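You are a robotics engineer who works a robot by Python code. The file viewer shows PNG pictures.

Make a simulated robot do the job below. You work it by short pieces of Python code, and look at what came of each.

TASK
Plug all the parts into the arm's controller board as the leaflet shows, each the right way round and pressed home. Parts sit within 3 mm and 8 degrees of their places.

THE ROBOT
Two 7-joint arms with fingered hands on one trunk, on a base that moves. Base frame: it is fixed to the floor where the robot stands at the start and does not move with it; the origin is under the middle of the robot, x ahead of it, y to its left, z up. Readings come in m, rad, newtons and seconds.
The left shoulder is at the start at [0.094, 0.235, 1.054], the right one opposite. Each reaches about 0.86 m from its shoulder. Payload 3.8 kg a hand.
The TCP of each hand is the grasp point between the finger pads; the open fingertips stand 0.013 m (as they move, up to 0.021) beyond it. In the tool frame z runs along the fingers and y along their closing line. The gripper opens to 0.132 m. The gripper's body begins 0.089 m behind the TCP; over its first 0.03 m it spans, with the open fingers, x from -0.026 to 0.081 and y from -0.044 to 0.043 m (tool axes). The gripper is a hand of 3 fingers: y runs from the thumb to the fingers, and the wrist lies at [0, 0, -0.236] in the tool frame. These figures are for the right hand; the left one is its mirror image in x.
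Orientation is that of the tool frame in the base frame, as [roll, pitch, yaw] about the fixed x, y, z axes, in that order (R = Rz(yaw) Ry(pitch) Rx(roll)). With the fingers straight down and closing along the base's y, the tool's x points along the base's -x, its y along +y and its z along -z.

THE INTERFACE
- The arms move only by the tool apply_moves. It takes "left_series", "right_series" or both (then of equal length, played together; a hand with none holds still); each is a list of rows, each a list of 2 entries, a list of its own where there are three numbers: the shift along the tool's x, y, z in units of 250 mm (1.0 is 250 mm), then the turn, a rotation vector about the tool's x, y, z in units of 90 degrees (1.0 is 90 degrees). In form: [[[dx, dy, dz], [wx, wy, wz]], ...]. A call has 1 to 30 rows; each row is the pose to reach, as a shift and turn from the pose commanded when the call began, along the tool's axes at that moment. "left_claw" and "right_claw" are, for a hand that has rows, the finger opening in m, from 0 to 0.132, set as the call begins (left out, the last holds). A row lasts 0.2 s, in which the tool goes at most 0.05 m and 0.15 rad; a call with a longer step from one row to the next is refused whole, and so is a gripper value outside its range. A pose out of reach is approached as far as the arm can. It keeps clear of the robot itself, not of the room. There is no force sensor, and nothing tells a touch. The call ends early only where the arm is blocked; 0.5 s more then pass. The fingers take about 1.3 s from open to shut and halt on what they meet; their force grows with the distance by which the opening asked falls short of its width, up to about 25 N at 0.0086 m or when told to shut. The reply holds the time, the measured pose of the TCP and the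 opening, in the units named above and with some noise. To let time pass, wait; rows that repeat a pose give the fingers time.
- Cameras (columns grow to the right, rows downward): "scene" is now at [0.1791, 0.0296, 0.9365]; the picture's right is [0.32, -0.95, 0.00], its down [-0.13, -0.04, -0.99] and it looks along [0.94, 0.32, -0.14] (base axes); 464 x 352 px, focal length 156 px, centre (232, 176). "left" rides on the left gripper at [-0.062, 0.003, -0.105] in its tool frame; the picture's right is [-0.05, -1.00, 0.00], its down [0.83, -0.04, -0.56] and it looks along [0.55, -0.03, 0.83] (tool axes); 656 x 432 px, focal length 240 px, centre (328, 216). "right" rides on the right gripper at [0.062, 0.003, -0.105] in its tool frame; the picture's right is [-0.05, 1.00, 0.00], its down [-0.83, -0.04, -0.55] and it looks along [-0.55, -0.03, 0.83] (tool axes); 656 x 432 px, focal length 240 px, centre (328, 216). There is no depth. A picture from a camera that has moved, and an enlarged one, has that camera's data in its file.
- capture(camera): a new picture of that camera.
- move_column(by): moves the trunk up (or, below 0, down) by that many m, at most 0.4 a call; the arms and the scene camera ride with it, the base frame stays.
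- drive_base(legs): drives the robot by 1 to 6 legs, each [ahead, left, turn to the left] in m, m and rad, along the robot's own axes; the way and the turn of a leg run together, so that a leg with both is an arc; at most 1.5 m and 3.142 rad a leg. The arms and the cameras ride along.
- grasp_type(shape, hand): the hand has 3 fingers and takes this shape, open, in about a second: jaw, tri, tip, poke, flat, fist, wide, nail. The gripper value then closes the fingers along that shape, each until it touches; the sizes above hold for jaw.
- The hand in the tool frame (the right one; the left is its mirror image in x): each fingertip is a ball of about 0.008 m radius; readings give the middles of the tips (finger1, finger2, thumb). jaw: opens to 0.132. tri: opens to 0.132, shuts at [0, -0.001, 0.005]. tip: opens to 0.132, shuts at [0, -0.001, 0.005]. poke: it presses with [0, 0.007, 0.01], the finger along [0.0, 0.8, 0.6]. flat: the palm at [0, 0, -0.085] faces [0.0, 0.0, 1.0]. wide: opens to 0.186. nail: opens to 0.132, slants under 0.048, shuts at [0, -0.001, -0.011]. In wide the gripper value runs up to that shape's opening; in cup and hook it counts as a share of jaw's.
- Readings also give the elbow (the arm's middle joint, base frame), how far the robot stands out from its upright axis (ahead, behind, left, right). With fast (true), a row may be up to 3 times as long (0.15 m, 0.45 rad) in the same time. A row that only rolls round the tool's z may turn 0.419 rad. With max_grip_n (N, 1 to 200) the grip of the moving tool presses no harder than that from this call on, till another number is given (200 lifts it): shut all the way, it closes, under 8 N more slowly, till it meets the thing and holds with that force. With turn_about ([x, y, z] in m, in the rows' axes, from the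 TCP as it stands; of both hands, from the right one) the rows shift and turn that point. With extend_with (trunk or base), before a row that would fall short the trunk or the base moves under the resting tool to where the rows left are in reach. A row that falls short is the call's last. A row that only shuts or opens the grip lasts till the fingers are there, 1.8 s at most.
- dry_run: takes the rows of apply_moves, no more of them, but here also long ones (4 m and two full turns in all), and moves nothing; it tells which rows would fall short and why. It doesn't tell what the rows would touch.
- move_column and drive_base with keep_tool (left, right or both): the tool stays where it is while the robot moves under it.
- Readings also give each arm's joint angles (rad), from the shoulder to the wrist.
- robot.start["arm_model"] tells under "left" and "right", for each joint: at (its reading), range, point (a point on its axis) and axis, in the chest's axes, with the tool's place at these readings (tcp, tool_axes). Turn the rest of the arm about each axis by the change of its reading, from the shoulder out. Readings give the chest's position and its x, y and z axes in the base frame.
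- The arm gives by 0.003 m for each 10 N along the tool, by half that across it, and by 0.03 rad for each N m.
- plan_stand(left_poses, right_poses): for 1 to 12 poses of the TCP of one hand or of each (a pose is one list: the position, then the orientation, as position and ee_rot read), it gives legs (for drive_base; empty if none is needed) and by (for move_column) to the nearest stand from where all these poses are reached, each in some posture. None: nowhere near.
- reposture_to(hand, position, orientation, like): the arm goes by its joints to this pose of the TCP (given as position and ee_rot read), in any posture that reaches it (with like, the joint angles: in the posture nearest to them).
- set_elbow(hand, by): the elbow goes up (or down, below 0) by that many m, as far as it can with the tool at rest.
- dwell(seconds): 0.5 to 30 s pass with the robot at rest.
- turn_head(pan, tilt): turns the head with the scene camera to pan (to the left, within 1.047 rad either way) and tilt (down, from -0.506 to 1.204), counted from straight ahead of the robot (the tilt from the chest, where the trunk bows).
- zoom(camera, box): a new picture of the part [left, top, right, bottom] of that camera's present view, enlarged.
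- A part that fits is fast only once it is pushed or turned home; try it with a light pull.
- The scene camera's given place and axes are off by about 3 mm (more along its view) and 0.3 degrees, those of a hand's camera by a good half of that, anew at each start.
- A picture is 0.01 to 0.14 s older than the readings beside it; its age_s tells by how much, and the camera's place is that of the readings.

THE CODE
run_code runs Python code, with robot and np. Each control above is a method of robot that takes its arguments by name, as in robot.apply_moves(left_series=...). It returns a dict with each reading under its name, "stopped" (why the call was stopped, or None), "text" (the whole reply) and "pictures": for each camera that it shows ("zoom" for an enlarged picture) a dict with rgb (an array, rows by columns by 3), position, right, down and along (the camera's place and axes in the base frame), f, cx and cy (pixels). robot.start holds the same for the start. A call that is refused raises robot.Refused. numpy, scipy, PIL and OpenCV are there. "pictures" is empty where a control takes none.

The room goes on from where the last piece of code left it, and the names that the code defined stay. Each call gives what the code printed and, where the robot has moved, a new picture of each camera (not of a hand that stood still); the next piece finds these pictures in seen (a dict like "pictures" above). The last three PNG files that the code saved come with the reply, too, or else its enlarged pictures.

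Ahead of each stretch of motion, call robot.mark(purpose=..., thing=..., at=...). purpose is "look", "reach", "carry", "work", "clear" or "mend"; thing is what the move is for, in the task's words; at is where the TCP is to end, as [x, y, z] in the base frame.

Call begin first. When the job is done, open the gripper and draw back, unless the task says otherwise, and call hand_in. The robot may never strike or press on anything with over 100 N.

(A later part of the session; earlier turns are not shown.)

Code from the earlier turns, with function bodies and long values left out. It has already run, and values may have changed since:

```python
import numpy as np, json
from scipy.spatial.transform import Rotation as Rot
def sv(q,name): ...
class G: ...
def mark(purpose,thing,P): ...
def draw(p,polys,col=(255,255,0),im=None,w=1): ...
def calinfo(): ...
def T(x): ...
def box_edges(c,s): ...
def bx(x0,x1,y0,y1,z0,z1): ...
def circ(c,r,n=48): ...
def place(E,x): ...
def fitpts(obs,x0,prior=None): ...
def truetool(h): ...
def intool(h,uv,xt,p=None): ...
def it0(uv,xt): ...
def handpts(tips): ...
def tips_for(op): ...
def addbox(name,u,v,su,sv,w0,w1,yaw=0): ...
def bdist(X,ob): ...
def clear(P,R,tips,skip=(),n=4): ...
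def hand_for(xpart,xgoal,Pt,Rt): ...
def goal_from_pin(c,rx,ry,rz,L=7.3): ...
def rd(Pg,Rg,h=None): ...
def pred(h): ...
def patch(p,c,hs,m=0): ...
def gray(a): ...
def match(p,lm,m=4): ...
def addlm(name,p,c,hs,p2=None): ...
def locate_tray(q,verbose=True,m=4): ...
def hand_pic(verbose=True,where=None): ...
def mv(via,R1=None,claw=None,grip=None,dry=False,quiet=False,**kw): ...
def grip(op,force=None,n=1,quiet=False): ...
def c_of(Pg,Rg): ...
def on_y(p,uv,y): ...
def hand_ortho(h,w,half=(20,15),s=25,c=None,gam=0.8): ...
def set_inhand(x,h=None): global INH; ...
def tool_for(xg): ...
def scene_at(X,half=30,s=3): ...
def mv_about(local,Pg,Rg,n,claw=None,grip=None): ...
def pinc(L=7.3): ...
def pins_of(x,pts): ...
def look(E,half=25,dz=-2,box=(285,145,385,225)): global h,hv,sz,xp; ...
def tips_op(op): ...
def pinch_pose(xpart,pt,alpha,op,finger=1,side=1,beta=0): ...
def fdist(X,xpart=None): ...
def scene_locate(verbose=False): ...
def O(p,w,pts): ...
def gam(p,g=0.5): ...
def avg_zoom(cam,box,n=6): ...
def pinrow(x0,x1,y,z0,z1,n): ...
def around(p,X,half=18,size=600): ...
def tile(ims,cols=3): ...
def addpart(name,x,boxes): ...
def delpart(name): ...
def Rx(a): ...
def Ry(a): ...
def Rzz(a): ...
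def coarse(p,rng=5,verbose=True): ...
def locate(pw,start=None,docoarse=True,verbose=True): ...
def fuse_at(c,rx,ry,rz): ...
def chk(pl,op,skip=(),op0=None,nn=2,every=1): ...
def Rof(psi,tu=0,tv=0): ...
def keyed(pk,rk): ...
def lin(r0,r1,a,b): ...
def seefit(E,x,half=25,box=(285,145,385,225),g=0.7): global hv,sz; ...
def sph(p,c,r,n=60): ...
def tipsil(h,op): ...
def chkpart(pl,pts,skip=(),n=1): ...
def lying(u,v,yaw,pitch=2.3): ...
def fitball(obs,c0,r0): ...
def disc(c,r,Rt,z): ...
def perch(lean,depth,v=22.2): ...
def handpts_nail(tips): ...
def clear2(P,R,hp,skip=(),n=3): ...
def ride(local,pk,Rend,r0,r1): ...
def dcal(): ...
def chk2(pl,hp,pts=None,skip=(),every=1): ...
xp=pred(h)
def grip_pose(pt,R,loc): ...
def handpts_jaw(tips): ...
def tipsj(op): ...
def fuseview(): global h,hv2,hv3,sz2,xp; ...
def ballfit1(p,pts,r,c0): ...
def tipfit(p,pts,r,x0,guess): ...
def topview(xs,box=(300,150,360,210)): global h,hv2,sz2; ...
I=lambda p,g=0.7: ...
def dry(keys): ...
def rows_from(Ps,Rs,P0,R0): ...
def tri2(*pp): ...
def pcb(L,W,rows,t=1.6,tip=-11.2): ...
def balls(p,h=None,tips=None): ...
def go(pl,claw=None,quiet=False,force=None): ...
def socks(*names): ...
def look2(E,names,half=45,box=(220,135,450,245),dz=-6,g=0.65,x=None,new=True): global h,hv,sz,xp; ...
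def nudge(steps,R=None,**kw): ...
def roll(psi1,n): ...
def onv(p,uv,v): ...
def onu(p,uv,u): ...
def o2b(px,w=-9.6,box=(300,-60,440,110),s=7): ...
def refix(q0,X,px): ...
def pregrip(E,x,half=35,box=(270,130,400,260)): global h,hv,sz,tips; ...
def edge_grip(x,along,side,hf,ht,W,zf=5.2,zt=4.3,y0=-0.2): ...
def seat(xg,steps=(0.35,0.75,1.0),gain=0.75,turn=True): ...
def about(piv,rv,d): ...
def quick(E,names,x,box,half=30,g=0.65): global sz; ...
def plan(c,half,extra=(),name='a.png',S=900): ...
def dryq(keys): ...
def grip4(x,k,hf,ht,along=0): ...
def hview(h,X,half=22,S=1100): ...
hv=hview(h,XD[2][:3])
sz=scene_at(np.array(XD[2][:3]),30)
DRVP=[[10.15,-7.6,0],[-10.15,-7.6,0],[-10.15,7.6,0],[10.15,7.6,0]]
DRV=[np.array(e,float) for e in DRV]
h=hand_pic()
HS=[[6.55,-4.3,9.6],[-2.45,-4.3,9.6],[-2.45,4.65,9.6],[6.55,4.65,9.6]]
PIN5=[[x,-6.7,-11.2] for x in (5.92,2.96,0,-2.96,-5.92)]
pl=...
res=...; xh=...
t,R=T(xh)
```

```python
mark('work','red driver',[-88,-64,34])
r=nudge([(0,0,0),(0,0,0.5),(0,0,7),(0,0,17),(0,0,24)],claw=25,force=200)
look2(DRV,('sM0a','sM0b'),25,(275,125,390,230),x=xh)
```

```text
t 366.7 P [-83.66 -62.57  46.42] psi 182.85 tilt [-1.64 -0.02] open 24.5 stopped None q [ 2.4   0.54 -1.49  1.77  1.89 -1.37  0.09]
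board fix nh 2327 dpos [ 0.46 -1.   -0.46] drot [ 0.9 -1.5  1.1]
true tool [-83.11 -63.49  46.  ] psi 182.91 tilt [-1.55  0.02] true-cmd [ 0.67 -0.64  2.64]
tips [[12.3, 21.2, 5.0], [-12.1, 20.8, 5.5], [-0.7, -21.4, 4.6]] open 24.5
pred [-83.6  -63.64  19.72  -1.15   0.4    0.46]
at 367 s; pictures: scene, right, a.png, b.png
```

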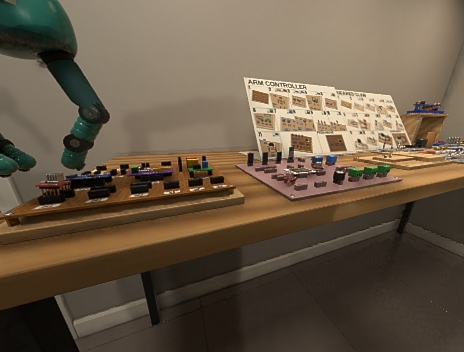

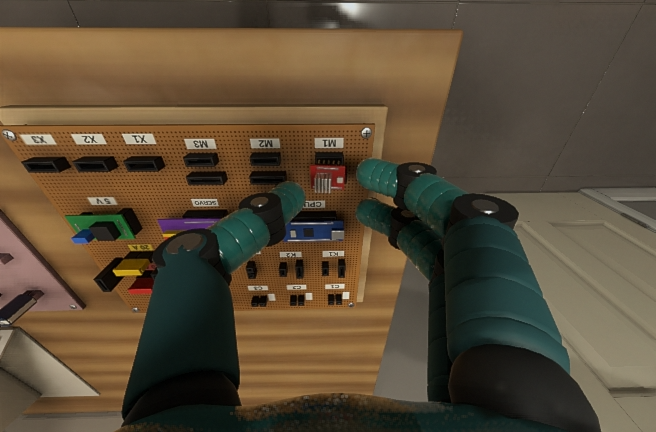

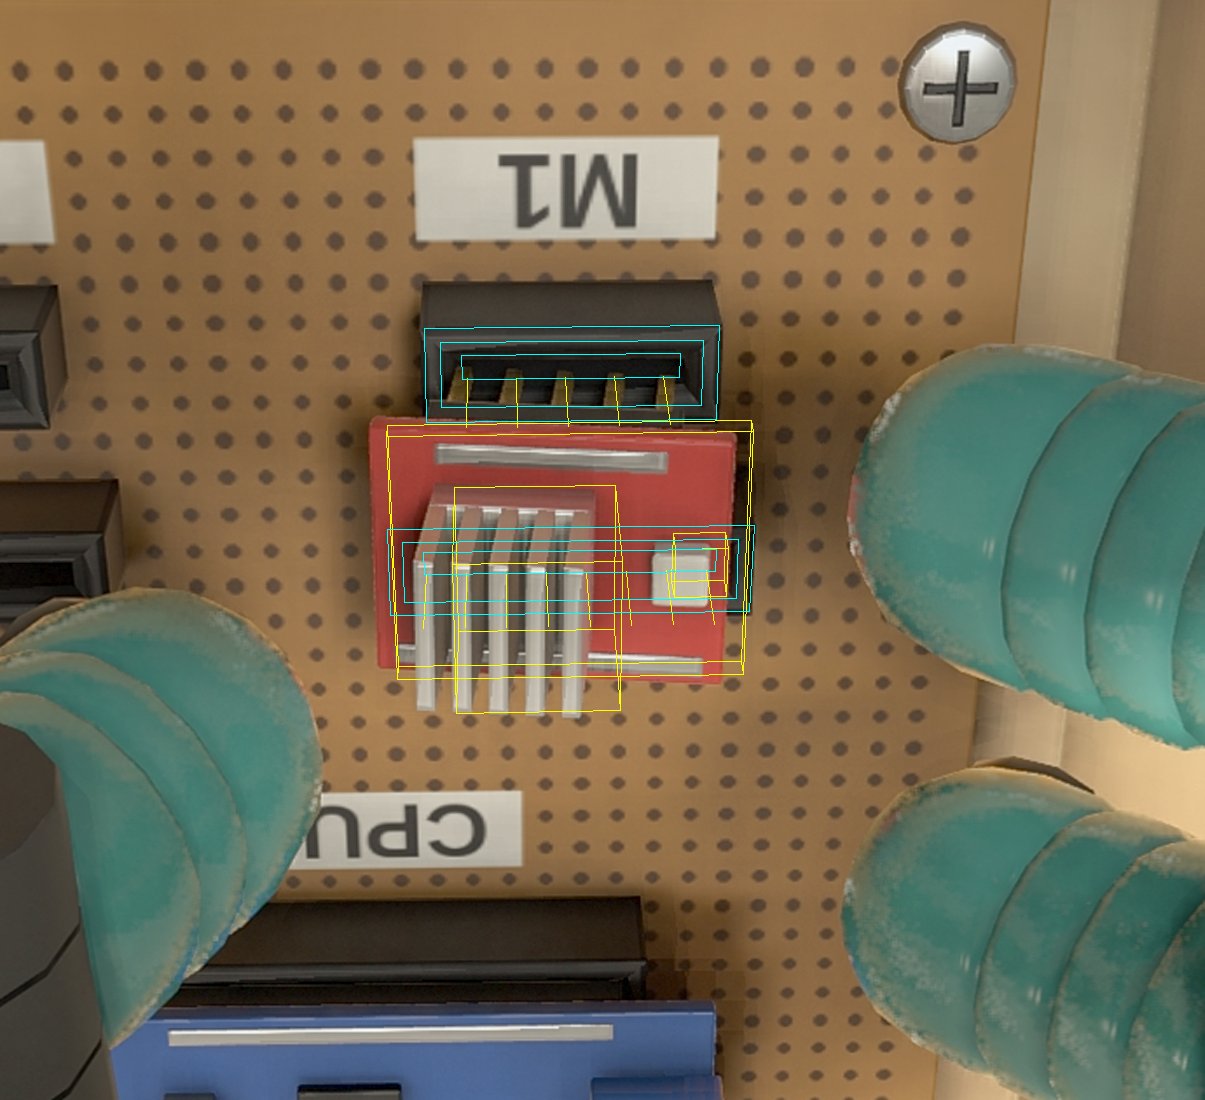

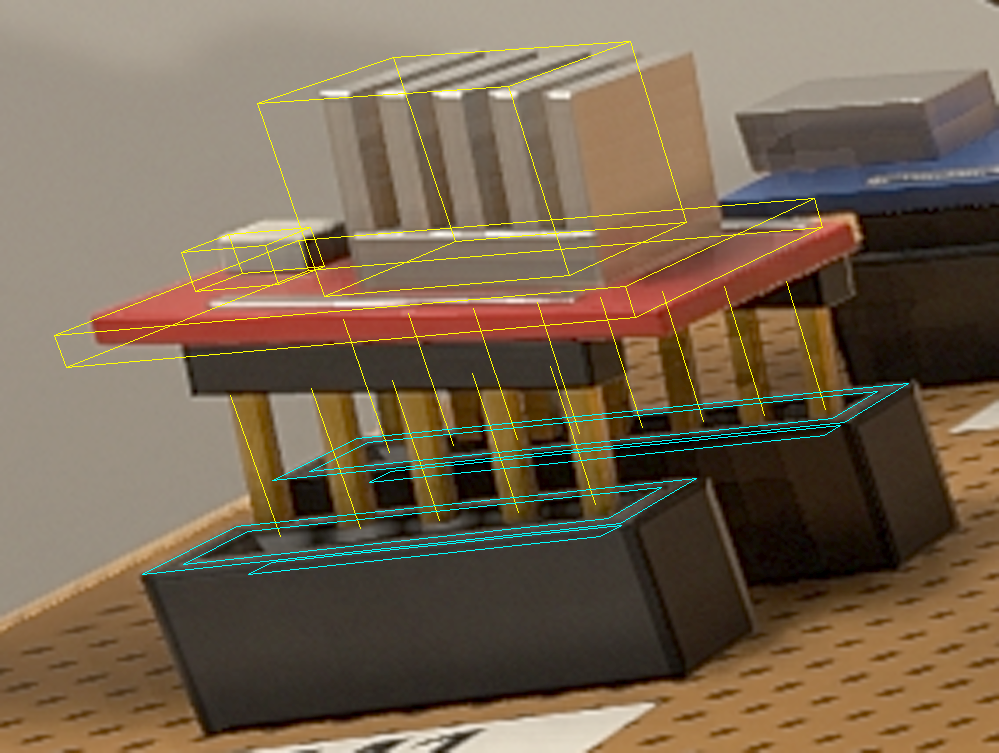

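```python
x1,res=fitpts([(hv,HS+DRVP,[(414,563),(585,571),(580,717),(417,711),(371,430),(735,447),(722,685),(378,666)]),
 (sz,[HS[0],HS[1],HS[3],DRVP[1],DRVP[0],DRVP[3]],[(571,94),(320,93),(692,53),(92,320),(662,312),(853,217)])],xp);print(x1.round(2),np.round(res,2))
THN=np.array([0,-4.1,11.7])
def thumb_path(x1,x0,pt,Rg,hover=3.0,n_shut=7,press=(1.5,3.5)):
    "shut the hand on the way, touch part point pt (part tipped at x1), follow the arc to x0, then start to push"
    d=dcal();P0,R0=G.cmd;c=lambda x:T(x)[0]+T(x)[1]@np.array(pt,float)-Rg@THN-d
    a=c(x1);top=np.r_[a[:2],max(P0[2],a[2]+hover+2)]
    Ps=[P0+(top-P0)*f for f in np.clip(np.arange(1,n_shut+1)/(n_shut-2),0,1)]
    Ps[-1]=(top+a+[0,0,hover])/2
    Ps+=[a+[0,0,hover*0.5],a+[0,0,-0.4]]
    for f in (0.5,1.0): Ps.append(c(np.array(x1)+(np.array(x0)-np.array(x1))*f)+[0,0,-0.8])
    Ps+=[c(x0)-[0,0,p] for p in press]
    Rs=[R0@Rot.from_rotvec(Rot.from_matrix(R0.T@Rg).as_rotvec()*min(1,(i+1)/(n_shut-2))).as_matrix() for i in range(len(Ps))]
    return np.array(Ps),Rs,P0,R0
pl=thumb_path(x1,[-83.97,-63.95,19.7,0,0,0],[0.8,0.1,9.6],Rof(180,0,0));print(pl[0].round(1))
r=go(pl,claw=0)
look2(DRV,('sM0a','sM0b'),25,(275,140,390,245),x=[-83.97,-63.95,18.5,0,0,0])
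```

```text
[-82.37 -63.45  19.48  -1.18   5.27  -0.87] [ 0.08 -0.03 -0.01 -0.07  0.07  0.03  0.06 -0.05 -0.11 -0.06  0.01 -0.17 -0.08  0.1  -0.11  0.31  0.02  0.28  0.14  0.42  0.11  0.03 -0.17 -0.22 -0.14 -0.44
  0.   -0.04]
[[-84.1 -62.8  43.4]
 [-84.4 -62.7  43.4]
 [-84.8 -62.7  43.4]
 [-85.1 -62.6  43.4]
 [-85.5 -62.5  43.4]
 [-85.5 -62.5  43.4]
 [-85.5 -62.5  42.2]
 [-85.5 -62.5  39.5]
 [-85.5 -62.5  37.6]
 [-86.7 -62.9  37.4]
 [-87.9 -63.2  37.6]
 [-87.9 -63.2  36.9]
 [-87.9 -63.2  34.9]]
t 369.6 P [-89.32 -61.53  39.82] psi 179.86 tilt [-0.38 -0.11] open 0.0 stopped None q [ 2.4   0.51 -1.5   1.74  1.89 -1.38  0.13]
board fix nh 2134 dpos [ 1.37 -1.86 -0.48] drot [ 0.6 -0.9  0.5]
true tool [-87.88 -63.32  39.38] psi 179.89 tilt [-0.33 -0.08] true-cmd [ 0.05 -0.11  4.51]
tips [[12.7, 2.3, 4.2], [-11.6, 2.3, 4.2], [0.2, 0.2, 1.5]] open 0.0
pred [-83.97 -63.95  18.5    0.     0.     0.  ]
at 370 s; pictures: scene, right, a.png, b.png
```

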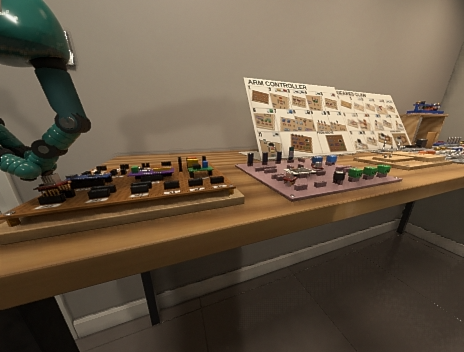

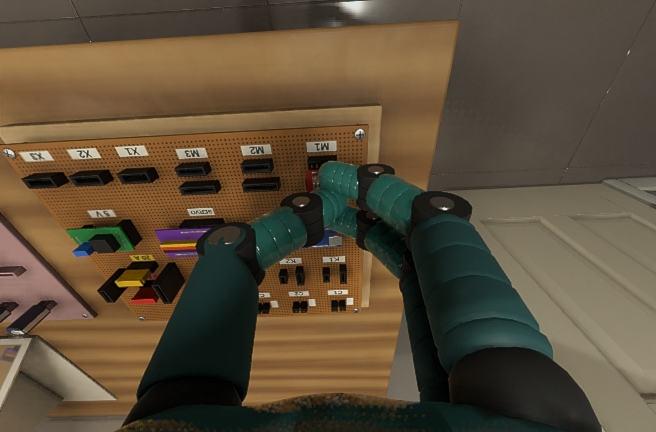

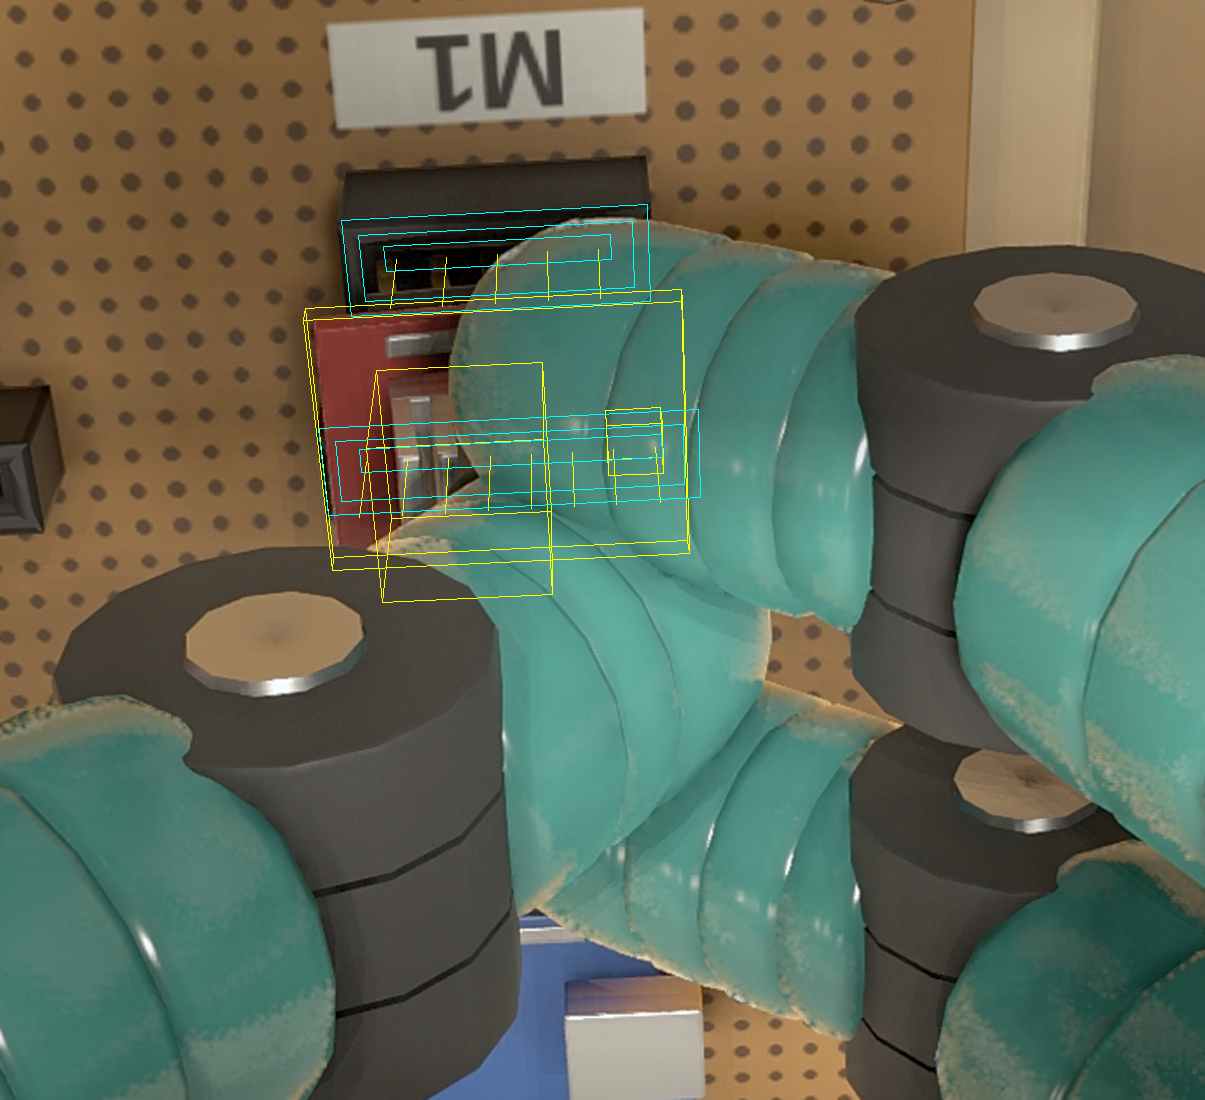

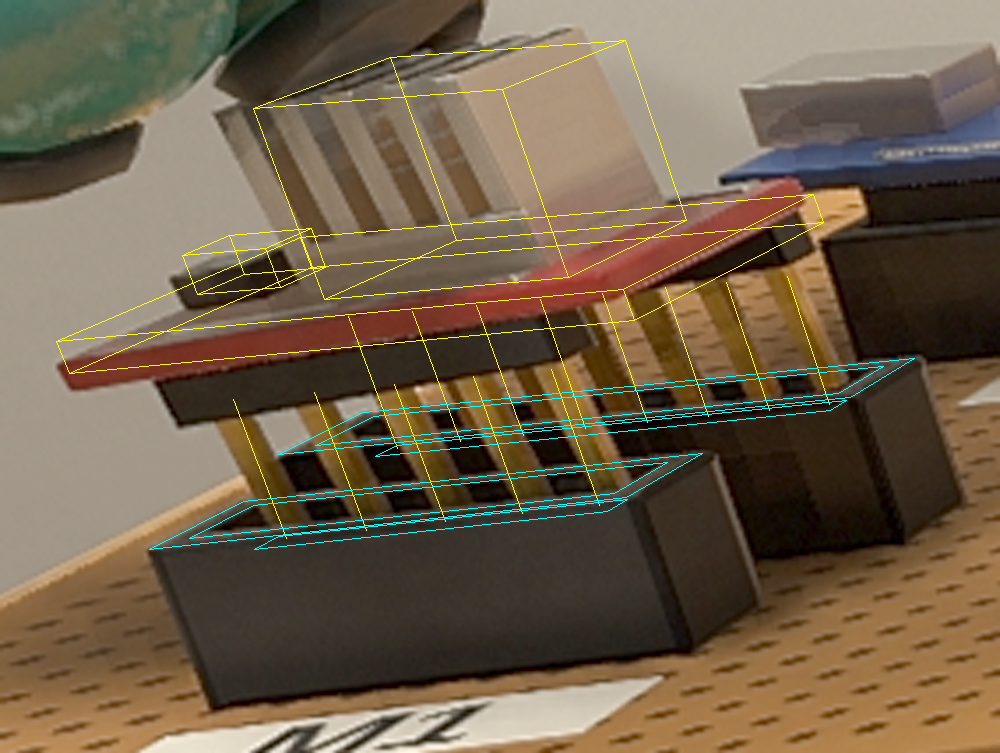

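```python
x2,res=fitpts([(hv,[HS[0],DRVP[0]],[(398,463),(313,332)]),
 (sz,[HS[0],HS[1],HS[3],DRVP[1],DRVP[0],DRVP[3]],[(454,75),(215,117),(580,29),(57,366),(597,279),(795,180)])],xp);print(x2.round(2),np.round(res,2))
t,R=T(x2);print((np.array([[0,-6.35,-11.2],[0,6.35,-11.2]])@R.T+t).round(2))
Pt,Rt=truetool(h);tips=np.array(G.r['right_fingertips'])*1000
print('thumb nail in part frame',((Pt+Rt@(tips[2]+[0,-2.8,9.7])-t)@R).round(2))
hp=handpts_jaw(tips);N=np.array([Pt+Rt@c for c,_,n in hp if n=='thn'])
im=draw(gam(sz,0.65),place(DRV,x2));draw(sz,[np.array([N[i],N[(i+1)%8]]) for i in range(8)]+balls(sz),col=(255,0,0),im=im).save('b.png')
s2=scene_at(Pt+[0,0,-8],32);draw(s2,balls(s2),col=(255,0,0),im=draw(gam(s2,0.65),place(DRV,x2))).save('a.png')
```

```text
[-84.59 -63.74  18.43   0.2   -6.5   -0.74] [ 0.19 -0.26  0.24 -0.13  0.13  0.38  0.05  0.14  0.26  0.14 -0.21  0.02  0.03 -0.57 -0.04 -0.36]
[[-83.4  -70.06   7.28]
 [-83.24 -57.36   7.33]]
thumb nail in part frame [0.35 0.22 9.75]
at 370 s; pictures: b.png, a.png
```

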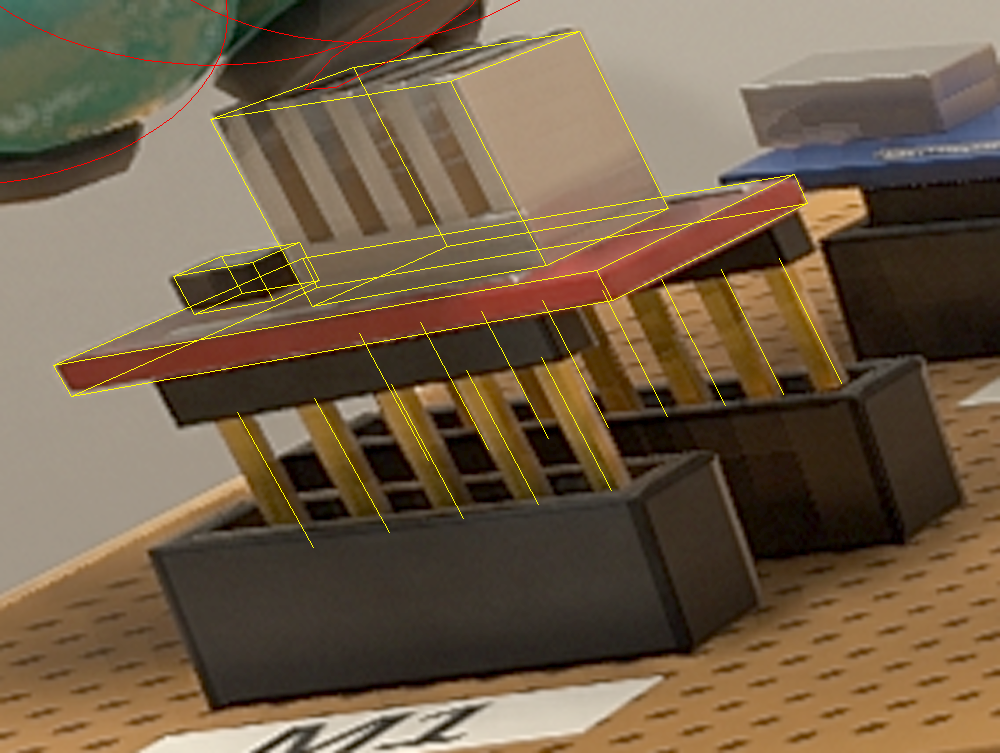

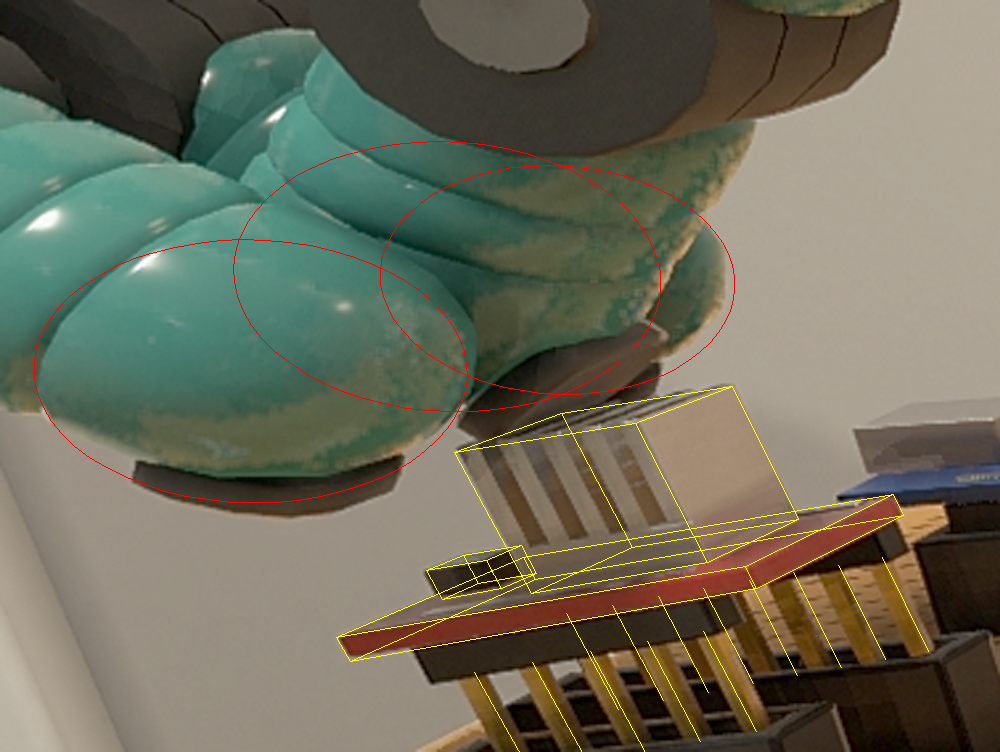

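```python
r=nudge([(1.3,-0.2,0),(2.2,-0.3,-0.8),(2.4,-0.3,-2.8),(2.6,-0.3,-5)])
look2(DRV,('sM0a','sM0b'),25,(275,140,390,245),x=[-83.97,-63.95,16,0,0,0])
```

```text
t 370.7 P [-88.19 -63.36  36.32] psi 179.92 tilt [-0.66  0.06] open 0.0 stopped None q [ 2.4   0.51 -1.51  1.75  1.88 -1.37  0.14]
board fix nh 2107 dpos [ 0.62 -0.41 -0.4 ] drot [ 0.6 -1.8  0.5]
true tool [-87.42 -63.7   35.96] psi 179.95 tilt [-0.56  0.09] true-cmd [-2.08 -0.19  6.09]
tips [[11.9, 2.1, 2.7], [-11.7, 1.8, 2.9], [-0.2, 2.5, 0.0]] open 0.0
pred [-83.97 -63.95  16.     0.     0.     0.  ]
at 371 s; pictures: scene, right, a.png, b.png
```

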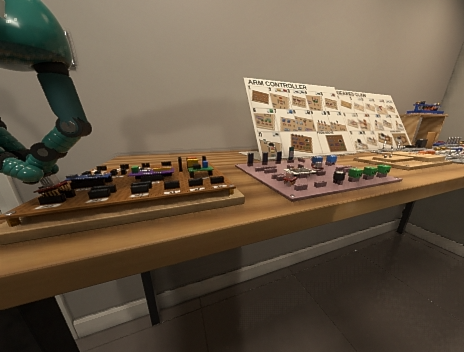

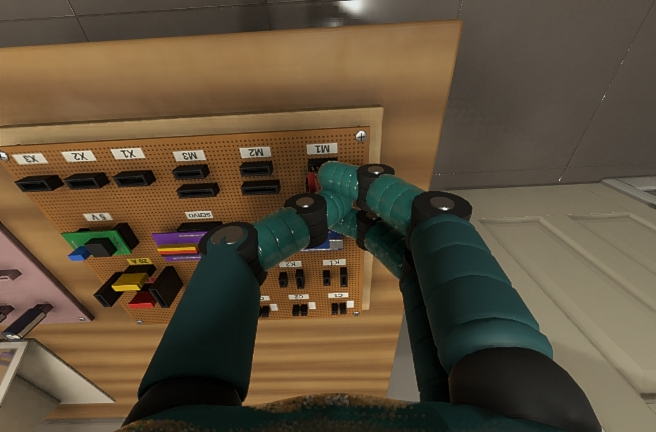

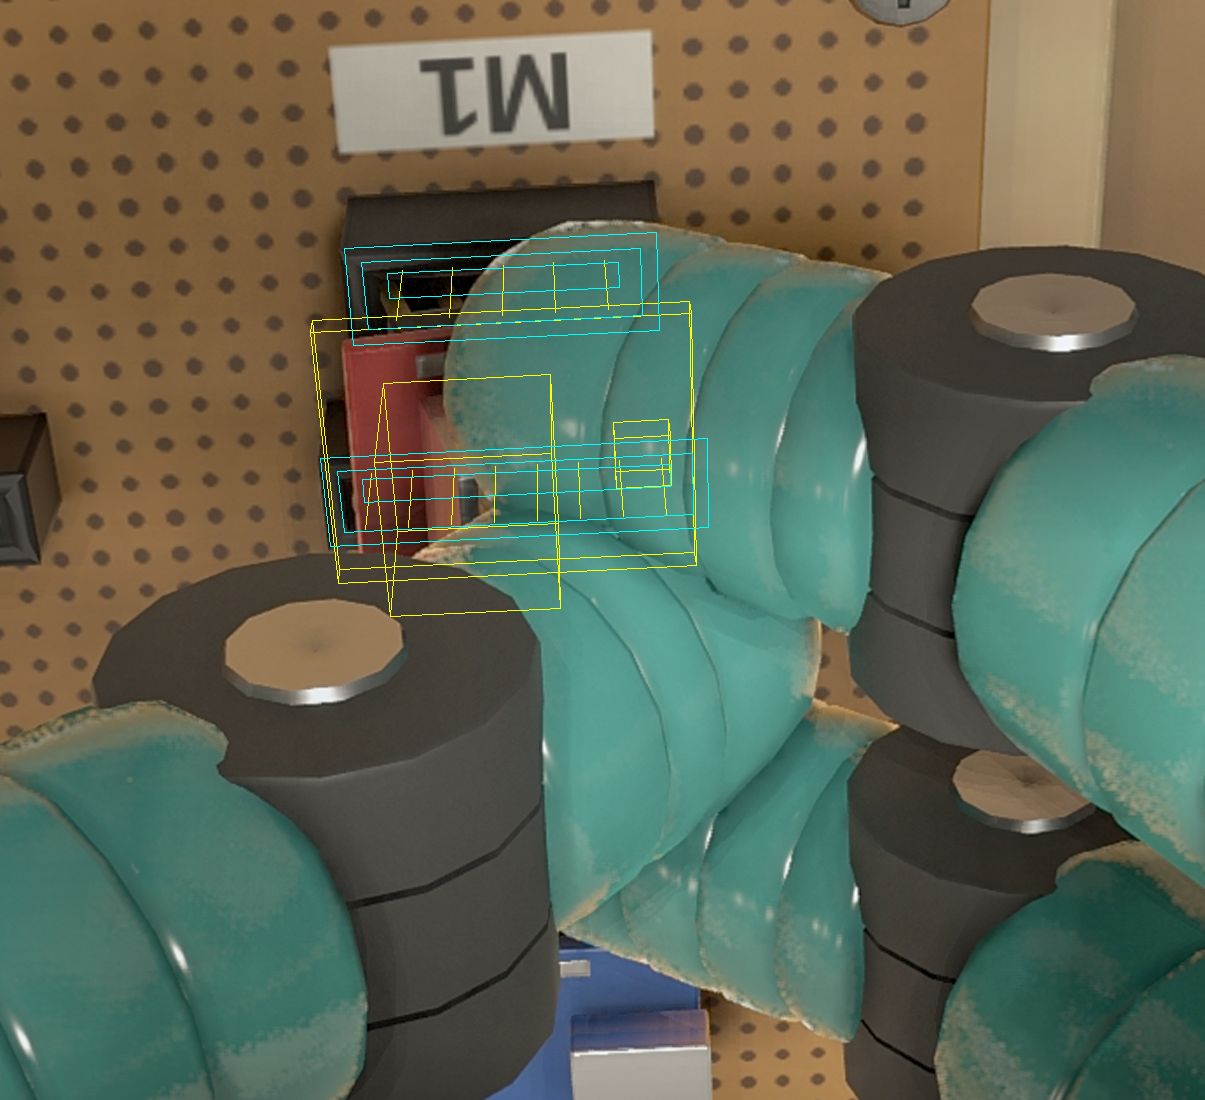

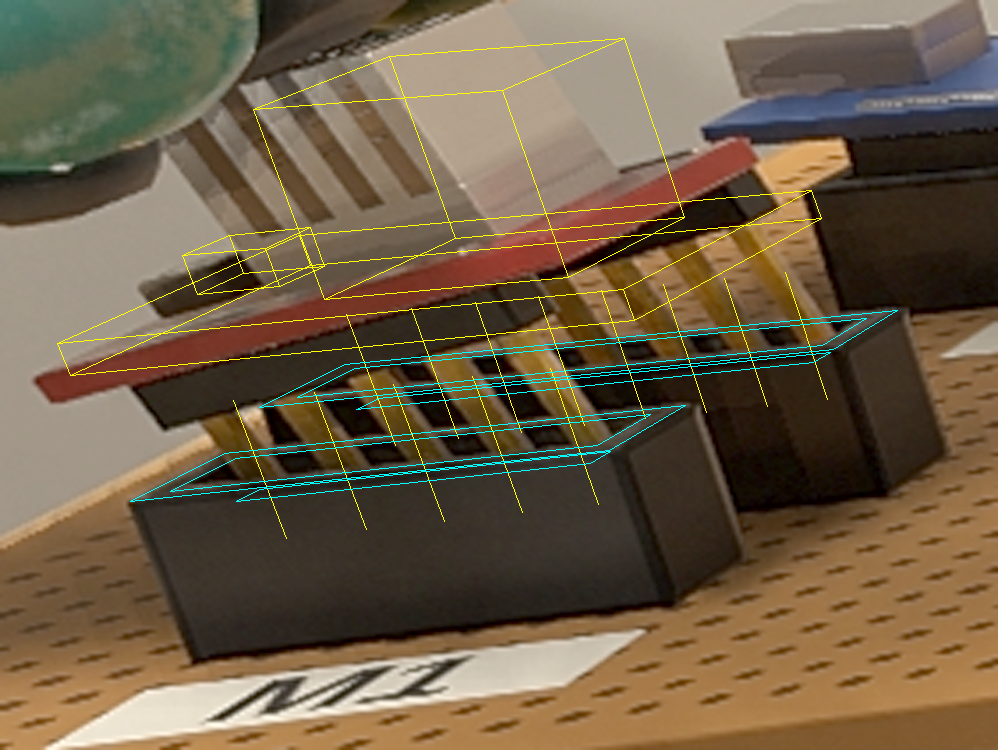

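```python
x2,res=fitpts([(hv,[DRVP[0]],[(344,348)]),
 (sz,[HS[1],DRVP[1],DRVP[0],DRVP[3]],[(157,143),(35,378),(545,238),(746,138)])],[-86,-64,17.5,0,-14,0]);print(x2.round(2),np.round(res,2))
t,R=T(x2);print((np.array([[0,-6.35,-11.2],[0,6.35,-11.2]])@R.T+t).round(2))
Pt,Rt=truetool(h);tips=np.array(G.r['right_fingertips'])*1000
print('thumb nail in part frame',((Pt+Rt@(tips[2]+[0,-2.8,9.7])-t)@R).round(2),(Pt+Rt@(tips[2]+[0,-2.8,9.7])).round(2))
s2=scene_at(Pt+[0,0,-10],32);draw(s2,balls(s2),col=(255,0,0),im=draw(gam(s2,0.65),place(DRV,x2))).save('a.png')
```

```text
[-85.57 -63.9   16.48   0.97 -13.93  -1.41] [ 0.09  0.08 -0.48 -1.17  0.18  0.72  0.14  0.31  0.26  0.19]
[[-83.   -70.13   5.5 ]
 [-82.74 -57.43   5.71]]
thumb nail in part frame [0.75 0.54 9.88] [-87.21 -63.49  26.25]
at 371 s; pictures: a.png
```

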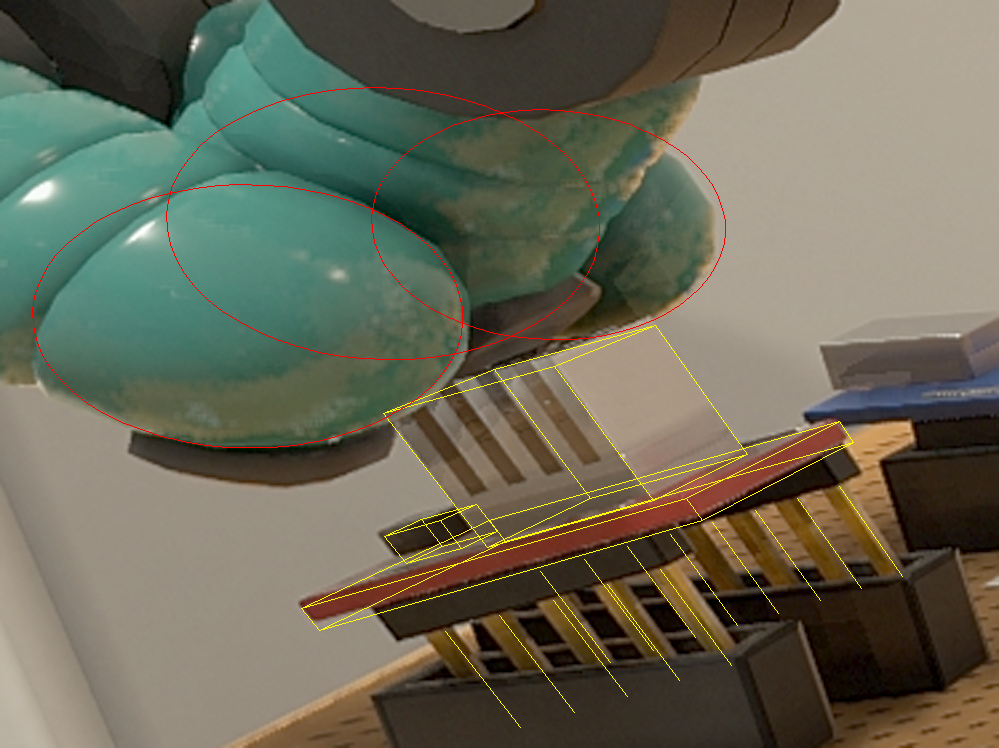

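```python
r=nudge([(1.6,0,0.3),(3.2,0,0.3),(4.4,0,-0.8)])
def lookS(x,c=-10,half=32):
    global h,sz,Pt,Rt,tips
    h=hand_pic();Pt,Rt=truetool(h);tips=np.array(G.r['right_fingertips'])*1000;print(tips.round(1).tolist(),'thumb nail',(Pt+Rt@(tips[2]+[0,-2.8,9.7])).round(2))
    scene_locate();sz=scene_at(np.array(x[:3],float)+[0,0,3],half);draw(gam(sz,0.65),place(DRV,x)).save('a.png')
lookS([-83.97,-63.95,16,0,0,0])
```

```text
t 371.6 P [-85.65 -62.82  35.42] psi 179.98 tilt [-0.84  0.11] open 0.0 stopped None q [ 2.39  0.52 -1.51  1.76  1.88 -1.37  0.14]
board fix nh 2083 dpos [ 1.1  -1.21  0.31] drot [-0.7 -2.8  0.1]
true tool [-84.26 -64.11  35.68] psi 179.99 tilt [-0.68  0.07] true-cmd [-3.33 -0.6   6.62]
[[11.9, 2.1, 2.7], [-11.7, 1.8, 2.9], [-0.3, 2.8, -0.8]] thumb nail [-84.37 -63.8   26.78]
at 372 s; pictures: scene, right, a.png
```

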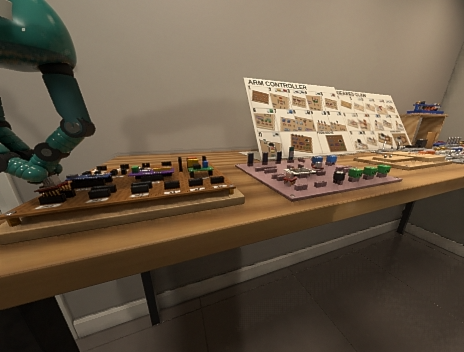

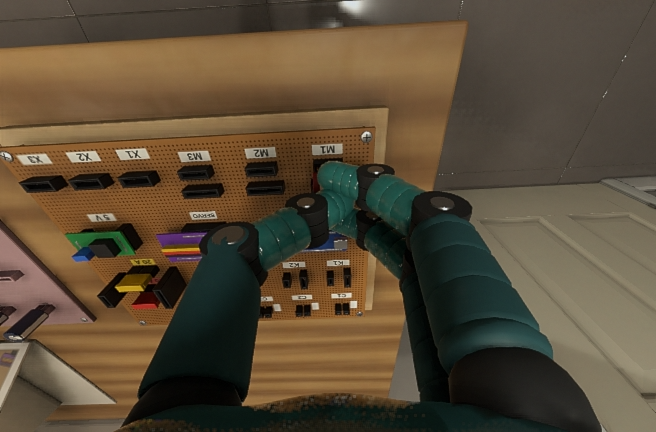

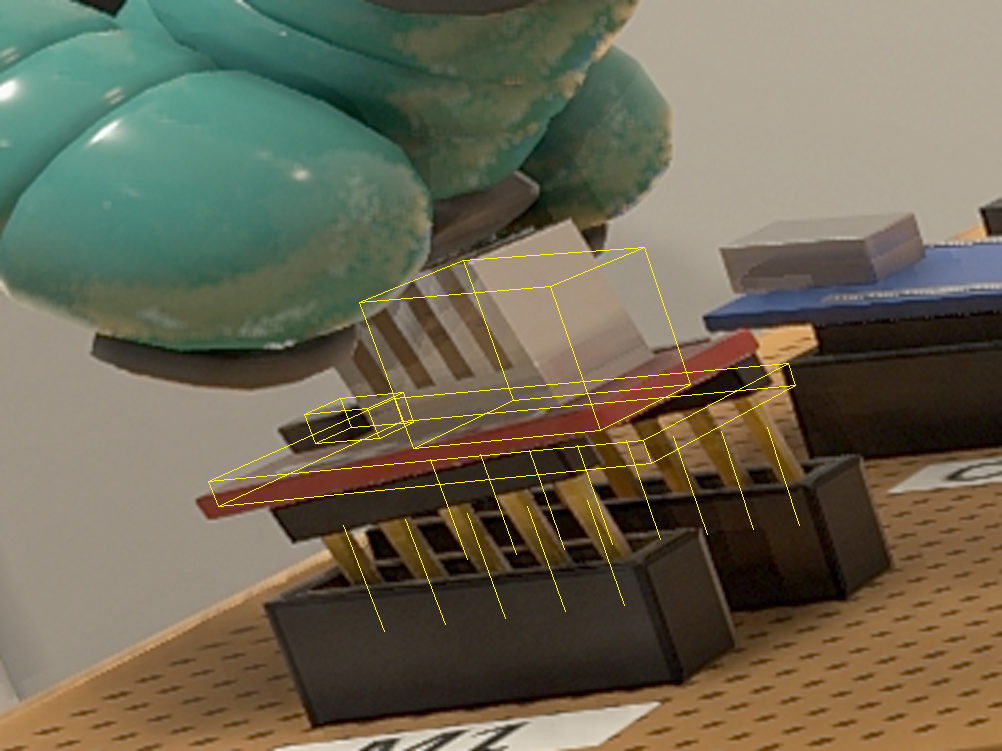

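```python
x3,res=fitpts([(sz,[HS[0],HS[3],DRVP[1],DRVP[0],DRVP[3]],[(470,263),(570,219),(197,497),(595,405),(752,328)])],[-85,-63.9,16.5,0,-11,0],prior=[9,0.15,9,1,9,1]);print(x3.round(2),np.round(res,2))
t,R=T(x3);print((np.array([[-5.92,-6.35,-11.2],[5.92,-6.35,-11.2],[-8.7,6.35,-11.2],[8.7,6.35,-11.2]])@R.T+t).round(2))
print('thumb nail in part frame',((Pt+Rt@(tips[2]+[0,-2.8,9.7])-t)@R).round(2), ((tips@Rt.T+Pt-t)@R).round(1))
for e in socks('sM0a','sM0b'): pass
S_=np.array(socks('sM0a')).reshape(-1,3);print(np.unique(S_.round(2),axis=0));S_=np.array(socks('sM0b')).reshape(-1,3);print(np.unique(S_.round(2),axis=0))
s2=scene_at([-84,-64,12],18);draw(s2,socks('sM0a','sM0b'),col=(0,255,255),im=draw(gam(s2,0.55),place(DRV,x3))).save('a.png');gam(s2,0.55).save('b.png') if hasattr(gam(s2,0.55),'save') else sv(gam(s2,0.55),'b.png')
```

```text
[-85.15 -63.87  16.97   1.23 -11.22  -1.82] [ 0.12 -0.02  0.31  0.2  -0.2   0.3  -0.07 -0.15 -0.15 -0.37 -0.    0.03  0.01  0.18 -0.   -0.27]
[[-88.94 -69.86   4.7 ]
 [-77.34 -70.23   7.  ]
 [-91.32 -57.08   4.43]
 [-74.26 -57.62   7.81]]
thumb nail in part frame [2.67 0.3  9.47] [[  2.3 -11.8  16.1]
 [  1.8  11.8  15.6]
 [  1.9   0.4  19.5]]
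[[-95.25 -60.55   8.5 ]
 [-95.25 -54.75   8.5 ]
 [-94.35 -59.65   8.5 ]
 [-94.35 -55.65   8.5 ]
 [-93.1  -58.4    7.2 ]
 [-93.1  -56.9    7.2 ]
 [-74.9  -58.4    7.2 ]
 [-74.9  -56.9    7.2 ]
 [-73.65 -59.65   8.5 ]
 [-73.65 -55.65   8.5 ]
 [-72.75 -60.55   8.5 ]
 [-72.75 -54.75   8.5 ]]
[[-92.65 -73.25   8.5 ]
 [-92.65 -67.45   8.5 ]
 [-91.75 -72.35   8.5 ]
 [-91.75 -68.35   8.5 ]
 [-90.5  -71.1    7.2 ]
 [-90.5  -69.6    7.2 ]
 [-77.5  -71.1    7.2 ]
 [-77.5  -69.6    7.2 ]
 [-76.25 -72.35   8.5 ]
 [-76.25 -68.35   8.5 ]
 [-75.35 -73.25   8.5 ]
 [-75.35 -67.45   8.5 ]]
at 372 s; pictures: a.png, b.png
```

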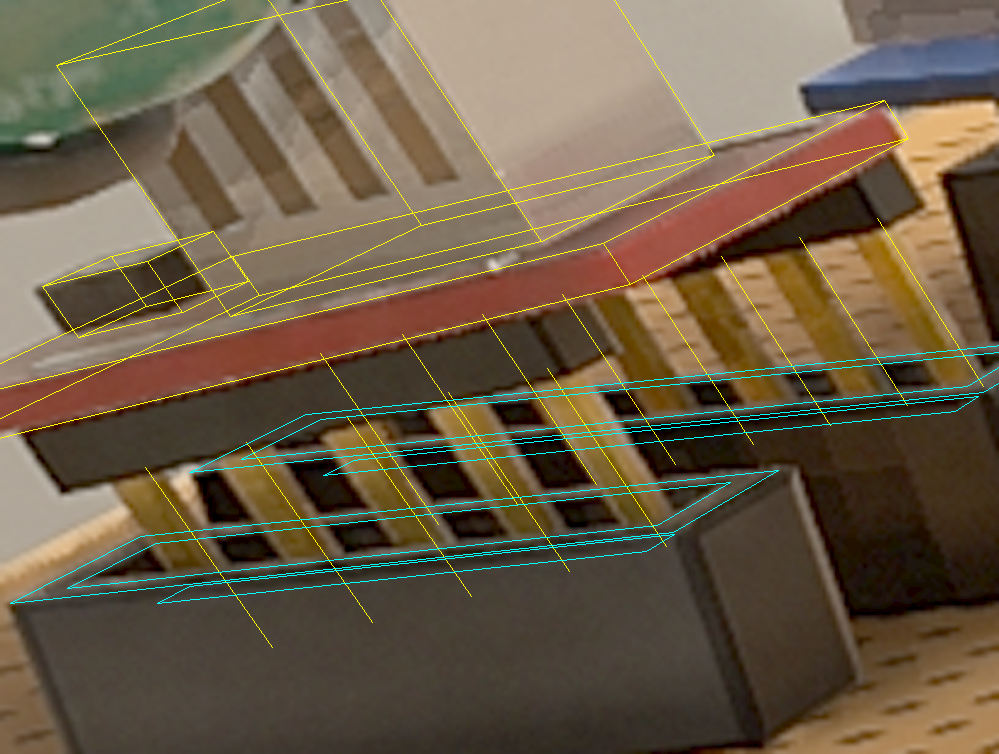

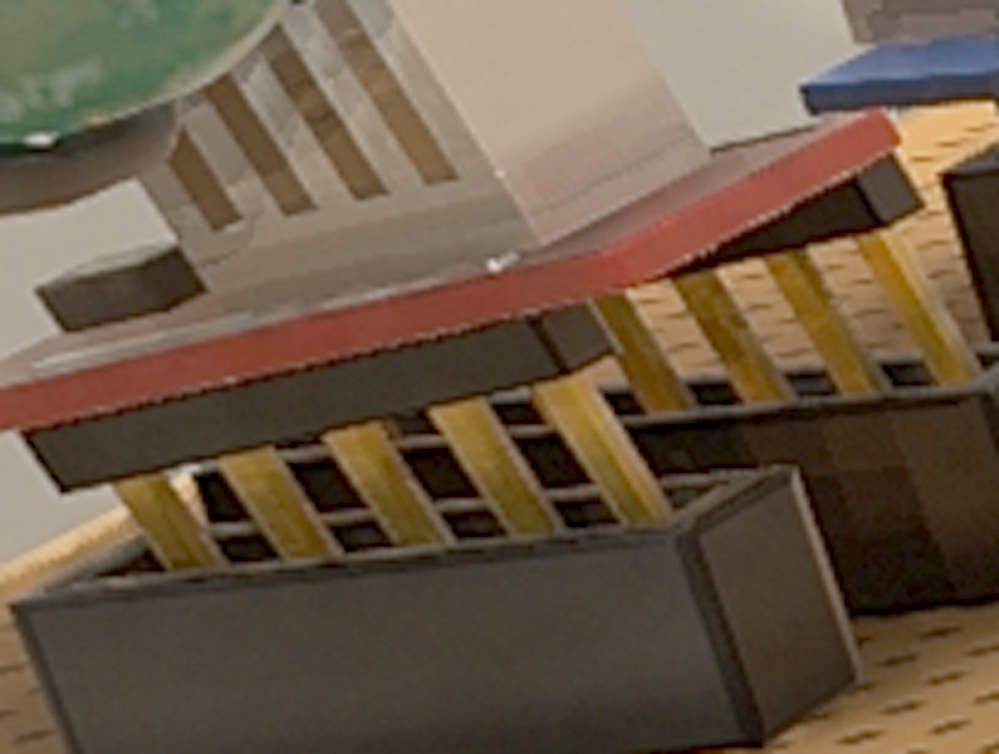

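```python
r=nudge([(0.4,0,1.2),(1.0,0,2.4)])
lookS([-83.97,-63.95,17,0,0,0])
```

```text
t 372.4 P [-80.81 -63.19  36.62] psi 179.86 tilt [-0.61 -0.06] open 0.0 stopped None q [ 2.39  0.53 -1.5   1.77  1.88 -1.37  0.14]
board fix nh 2085 dpos [-0.51 -1.22 -0.14] drot [ 1.  -1.1  1.8]
true tool [-81.31 -64.31  36.54] psi 179.97 tilt [-0.54 -0.  ] true-cmd [-1.38 -0.8   5.08]
[[11.9, 2.1, 2.7], [-11.7, 1.8, 2.9], [-0.3, 2.8, -0.8]] thumb nail [-81.4  -64.01  27.64]
at 372 s; pictures: scene, a.png
```

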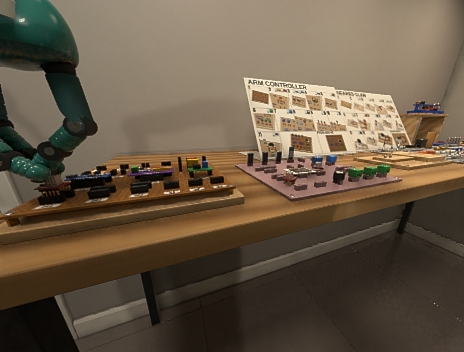

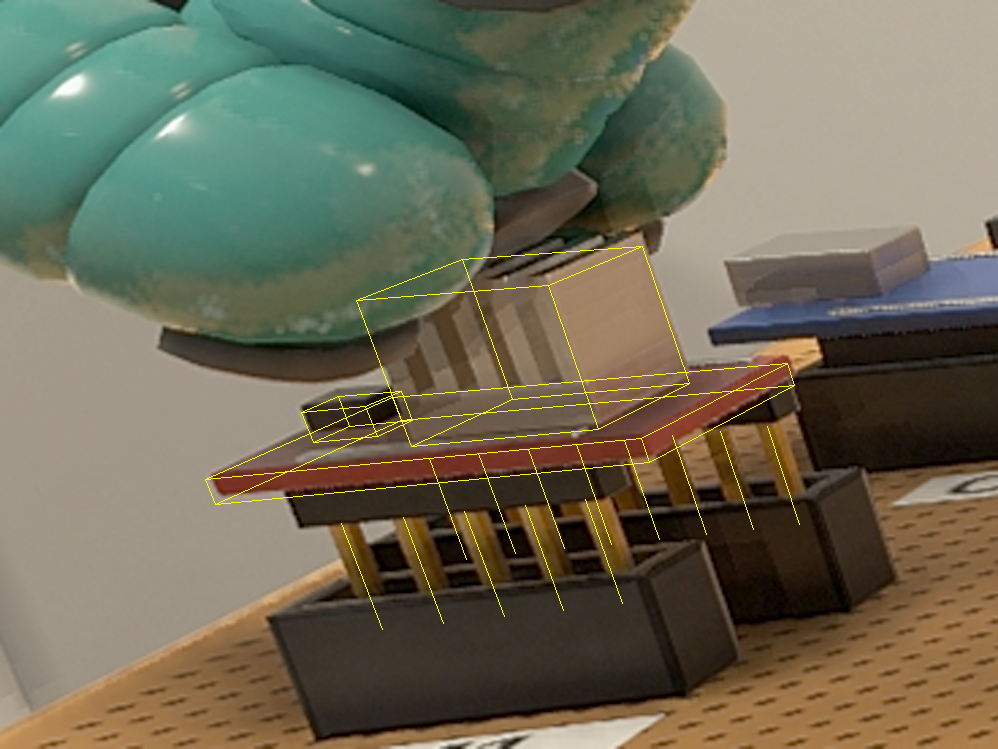

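```python
r=nudge([(-0.1,0,-1.5),(-0.2,0,-3.2),(-0.2,0,-5)])
lookS([-83.97,-63.95,14.5,0,0,0])
```

```text
t 373.3 P [-80.97 -61.7   33.32] psi 179.87 tilt [-0.61  0.06] open 0.0 stopped None q [ 2.41  0.53 -1.52  1.77  1.89 -1.36  0.14]
board fix nh 2065 dpos [ 0.41 -2.1   1.33] drot [ 0.2 -2.2  0.6]
true tool [-80.37 -63.78  34.66] psi 179.90 tilt [-0.48  0.07] true-cmd [-0.23 -0.27  8.19]
[[11.9, 2.1, 2.7], [-11.7, 1.8, 2.9], [-0.3, 2.8, -0.8]] thumb nail [-80.44 -63.47  25.76]
at 373 s; pictures: scene, a.png
```

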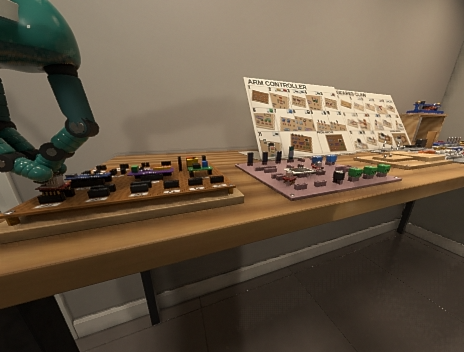

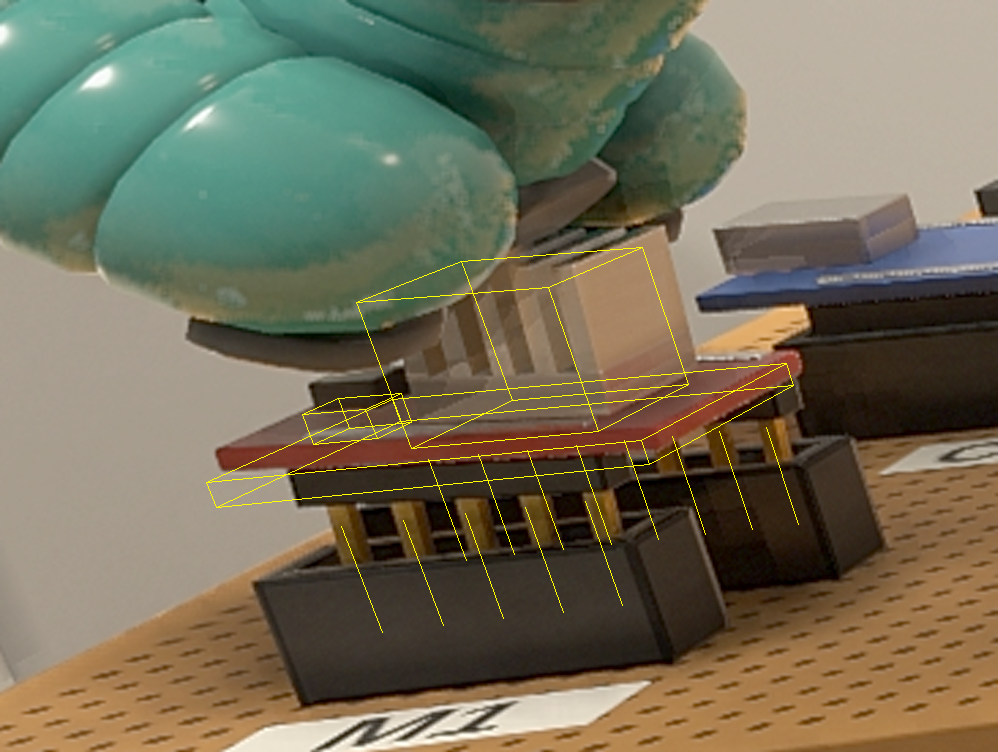

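```python
r=nudge([(-0.4,0,-1.8),(-0.7,0,-3.8),(-0.8,0,-5.6),(-0.8,0,-6.6)])
lookS([-83.97,-63.95,12.4,0,0,0])
```

```text
t 374.3 P [-80.78 -62.78  28.12] psi 179.87 tilt [-0.66  0.06] open 0.0 stopped None q [ 2.4   0.52 -1.52  1.77  1.88 -1.35  0.14]
board fix nh 2032 dpos [-0.63 -1.    1.88] drot [ 0.9 -1.3  1. ]
true tool [-81.33 -63.69  30.05] psi 179.92 tilt [-0.59  0.11] true-cmd [-0.4  -0.18 10.19]
[[11.9, 2.1, 2.7], [-11.7, 1.8, 2.9], [-0.3, 2.8, -0.8]] thumb nail [-81.42 -63.37  21.15]
at 374 s; pictures: scene, right, a.png
```

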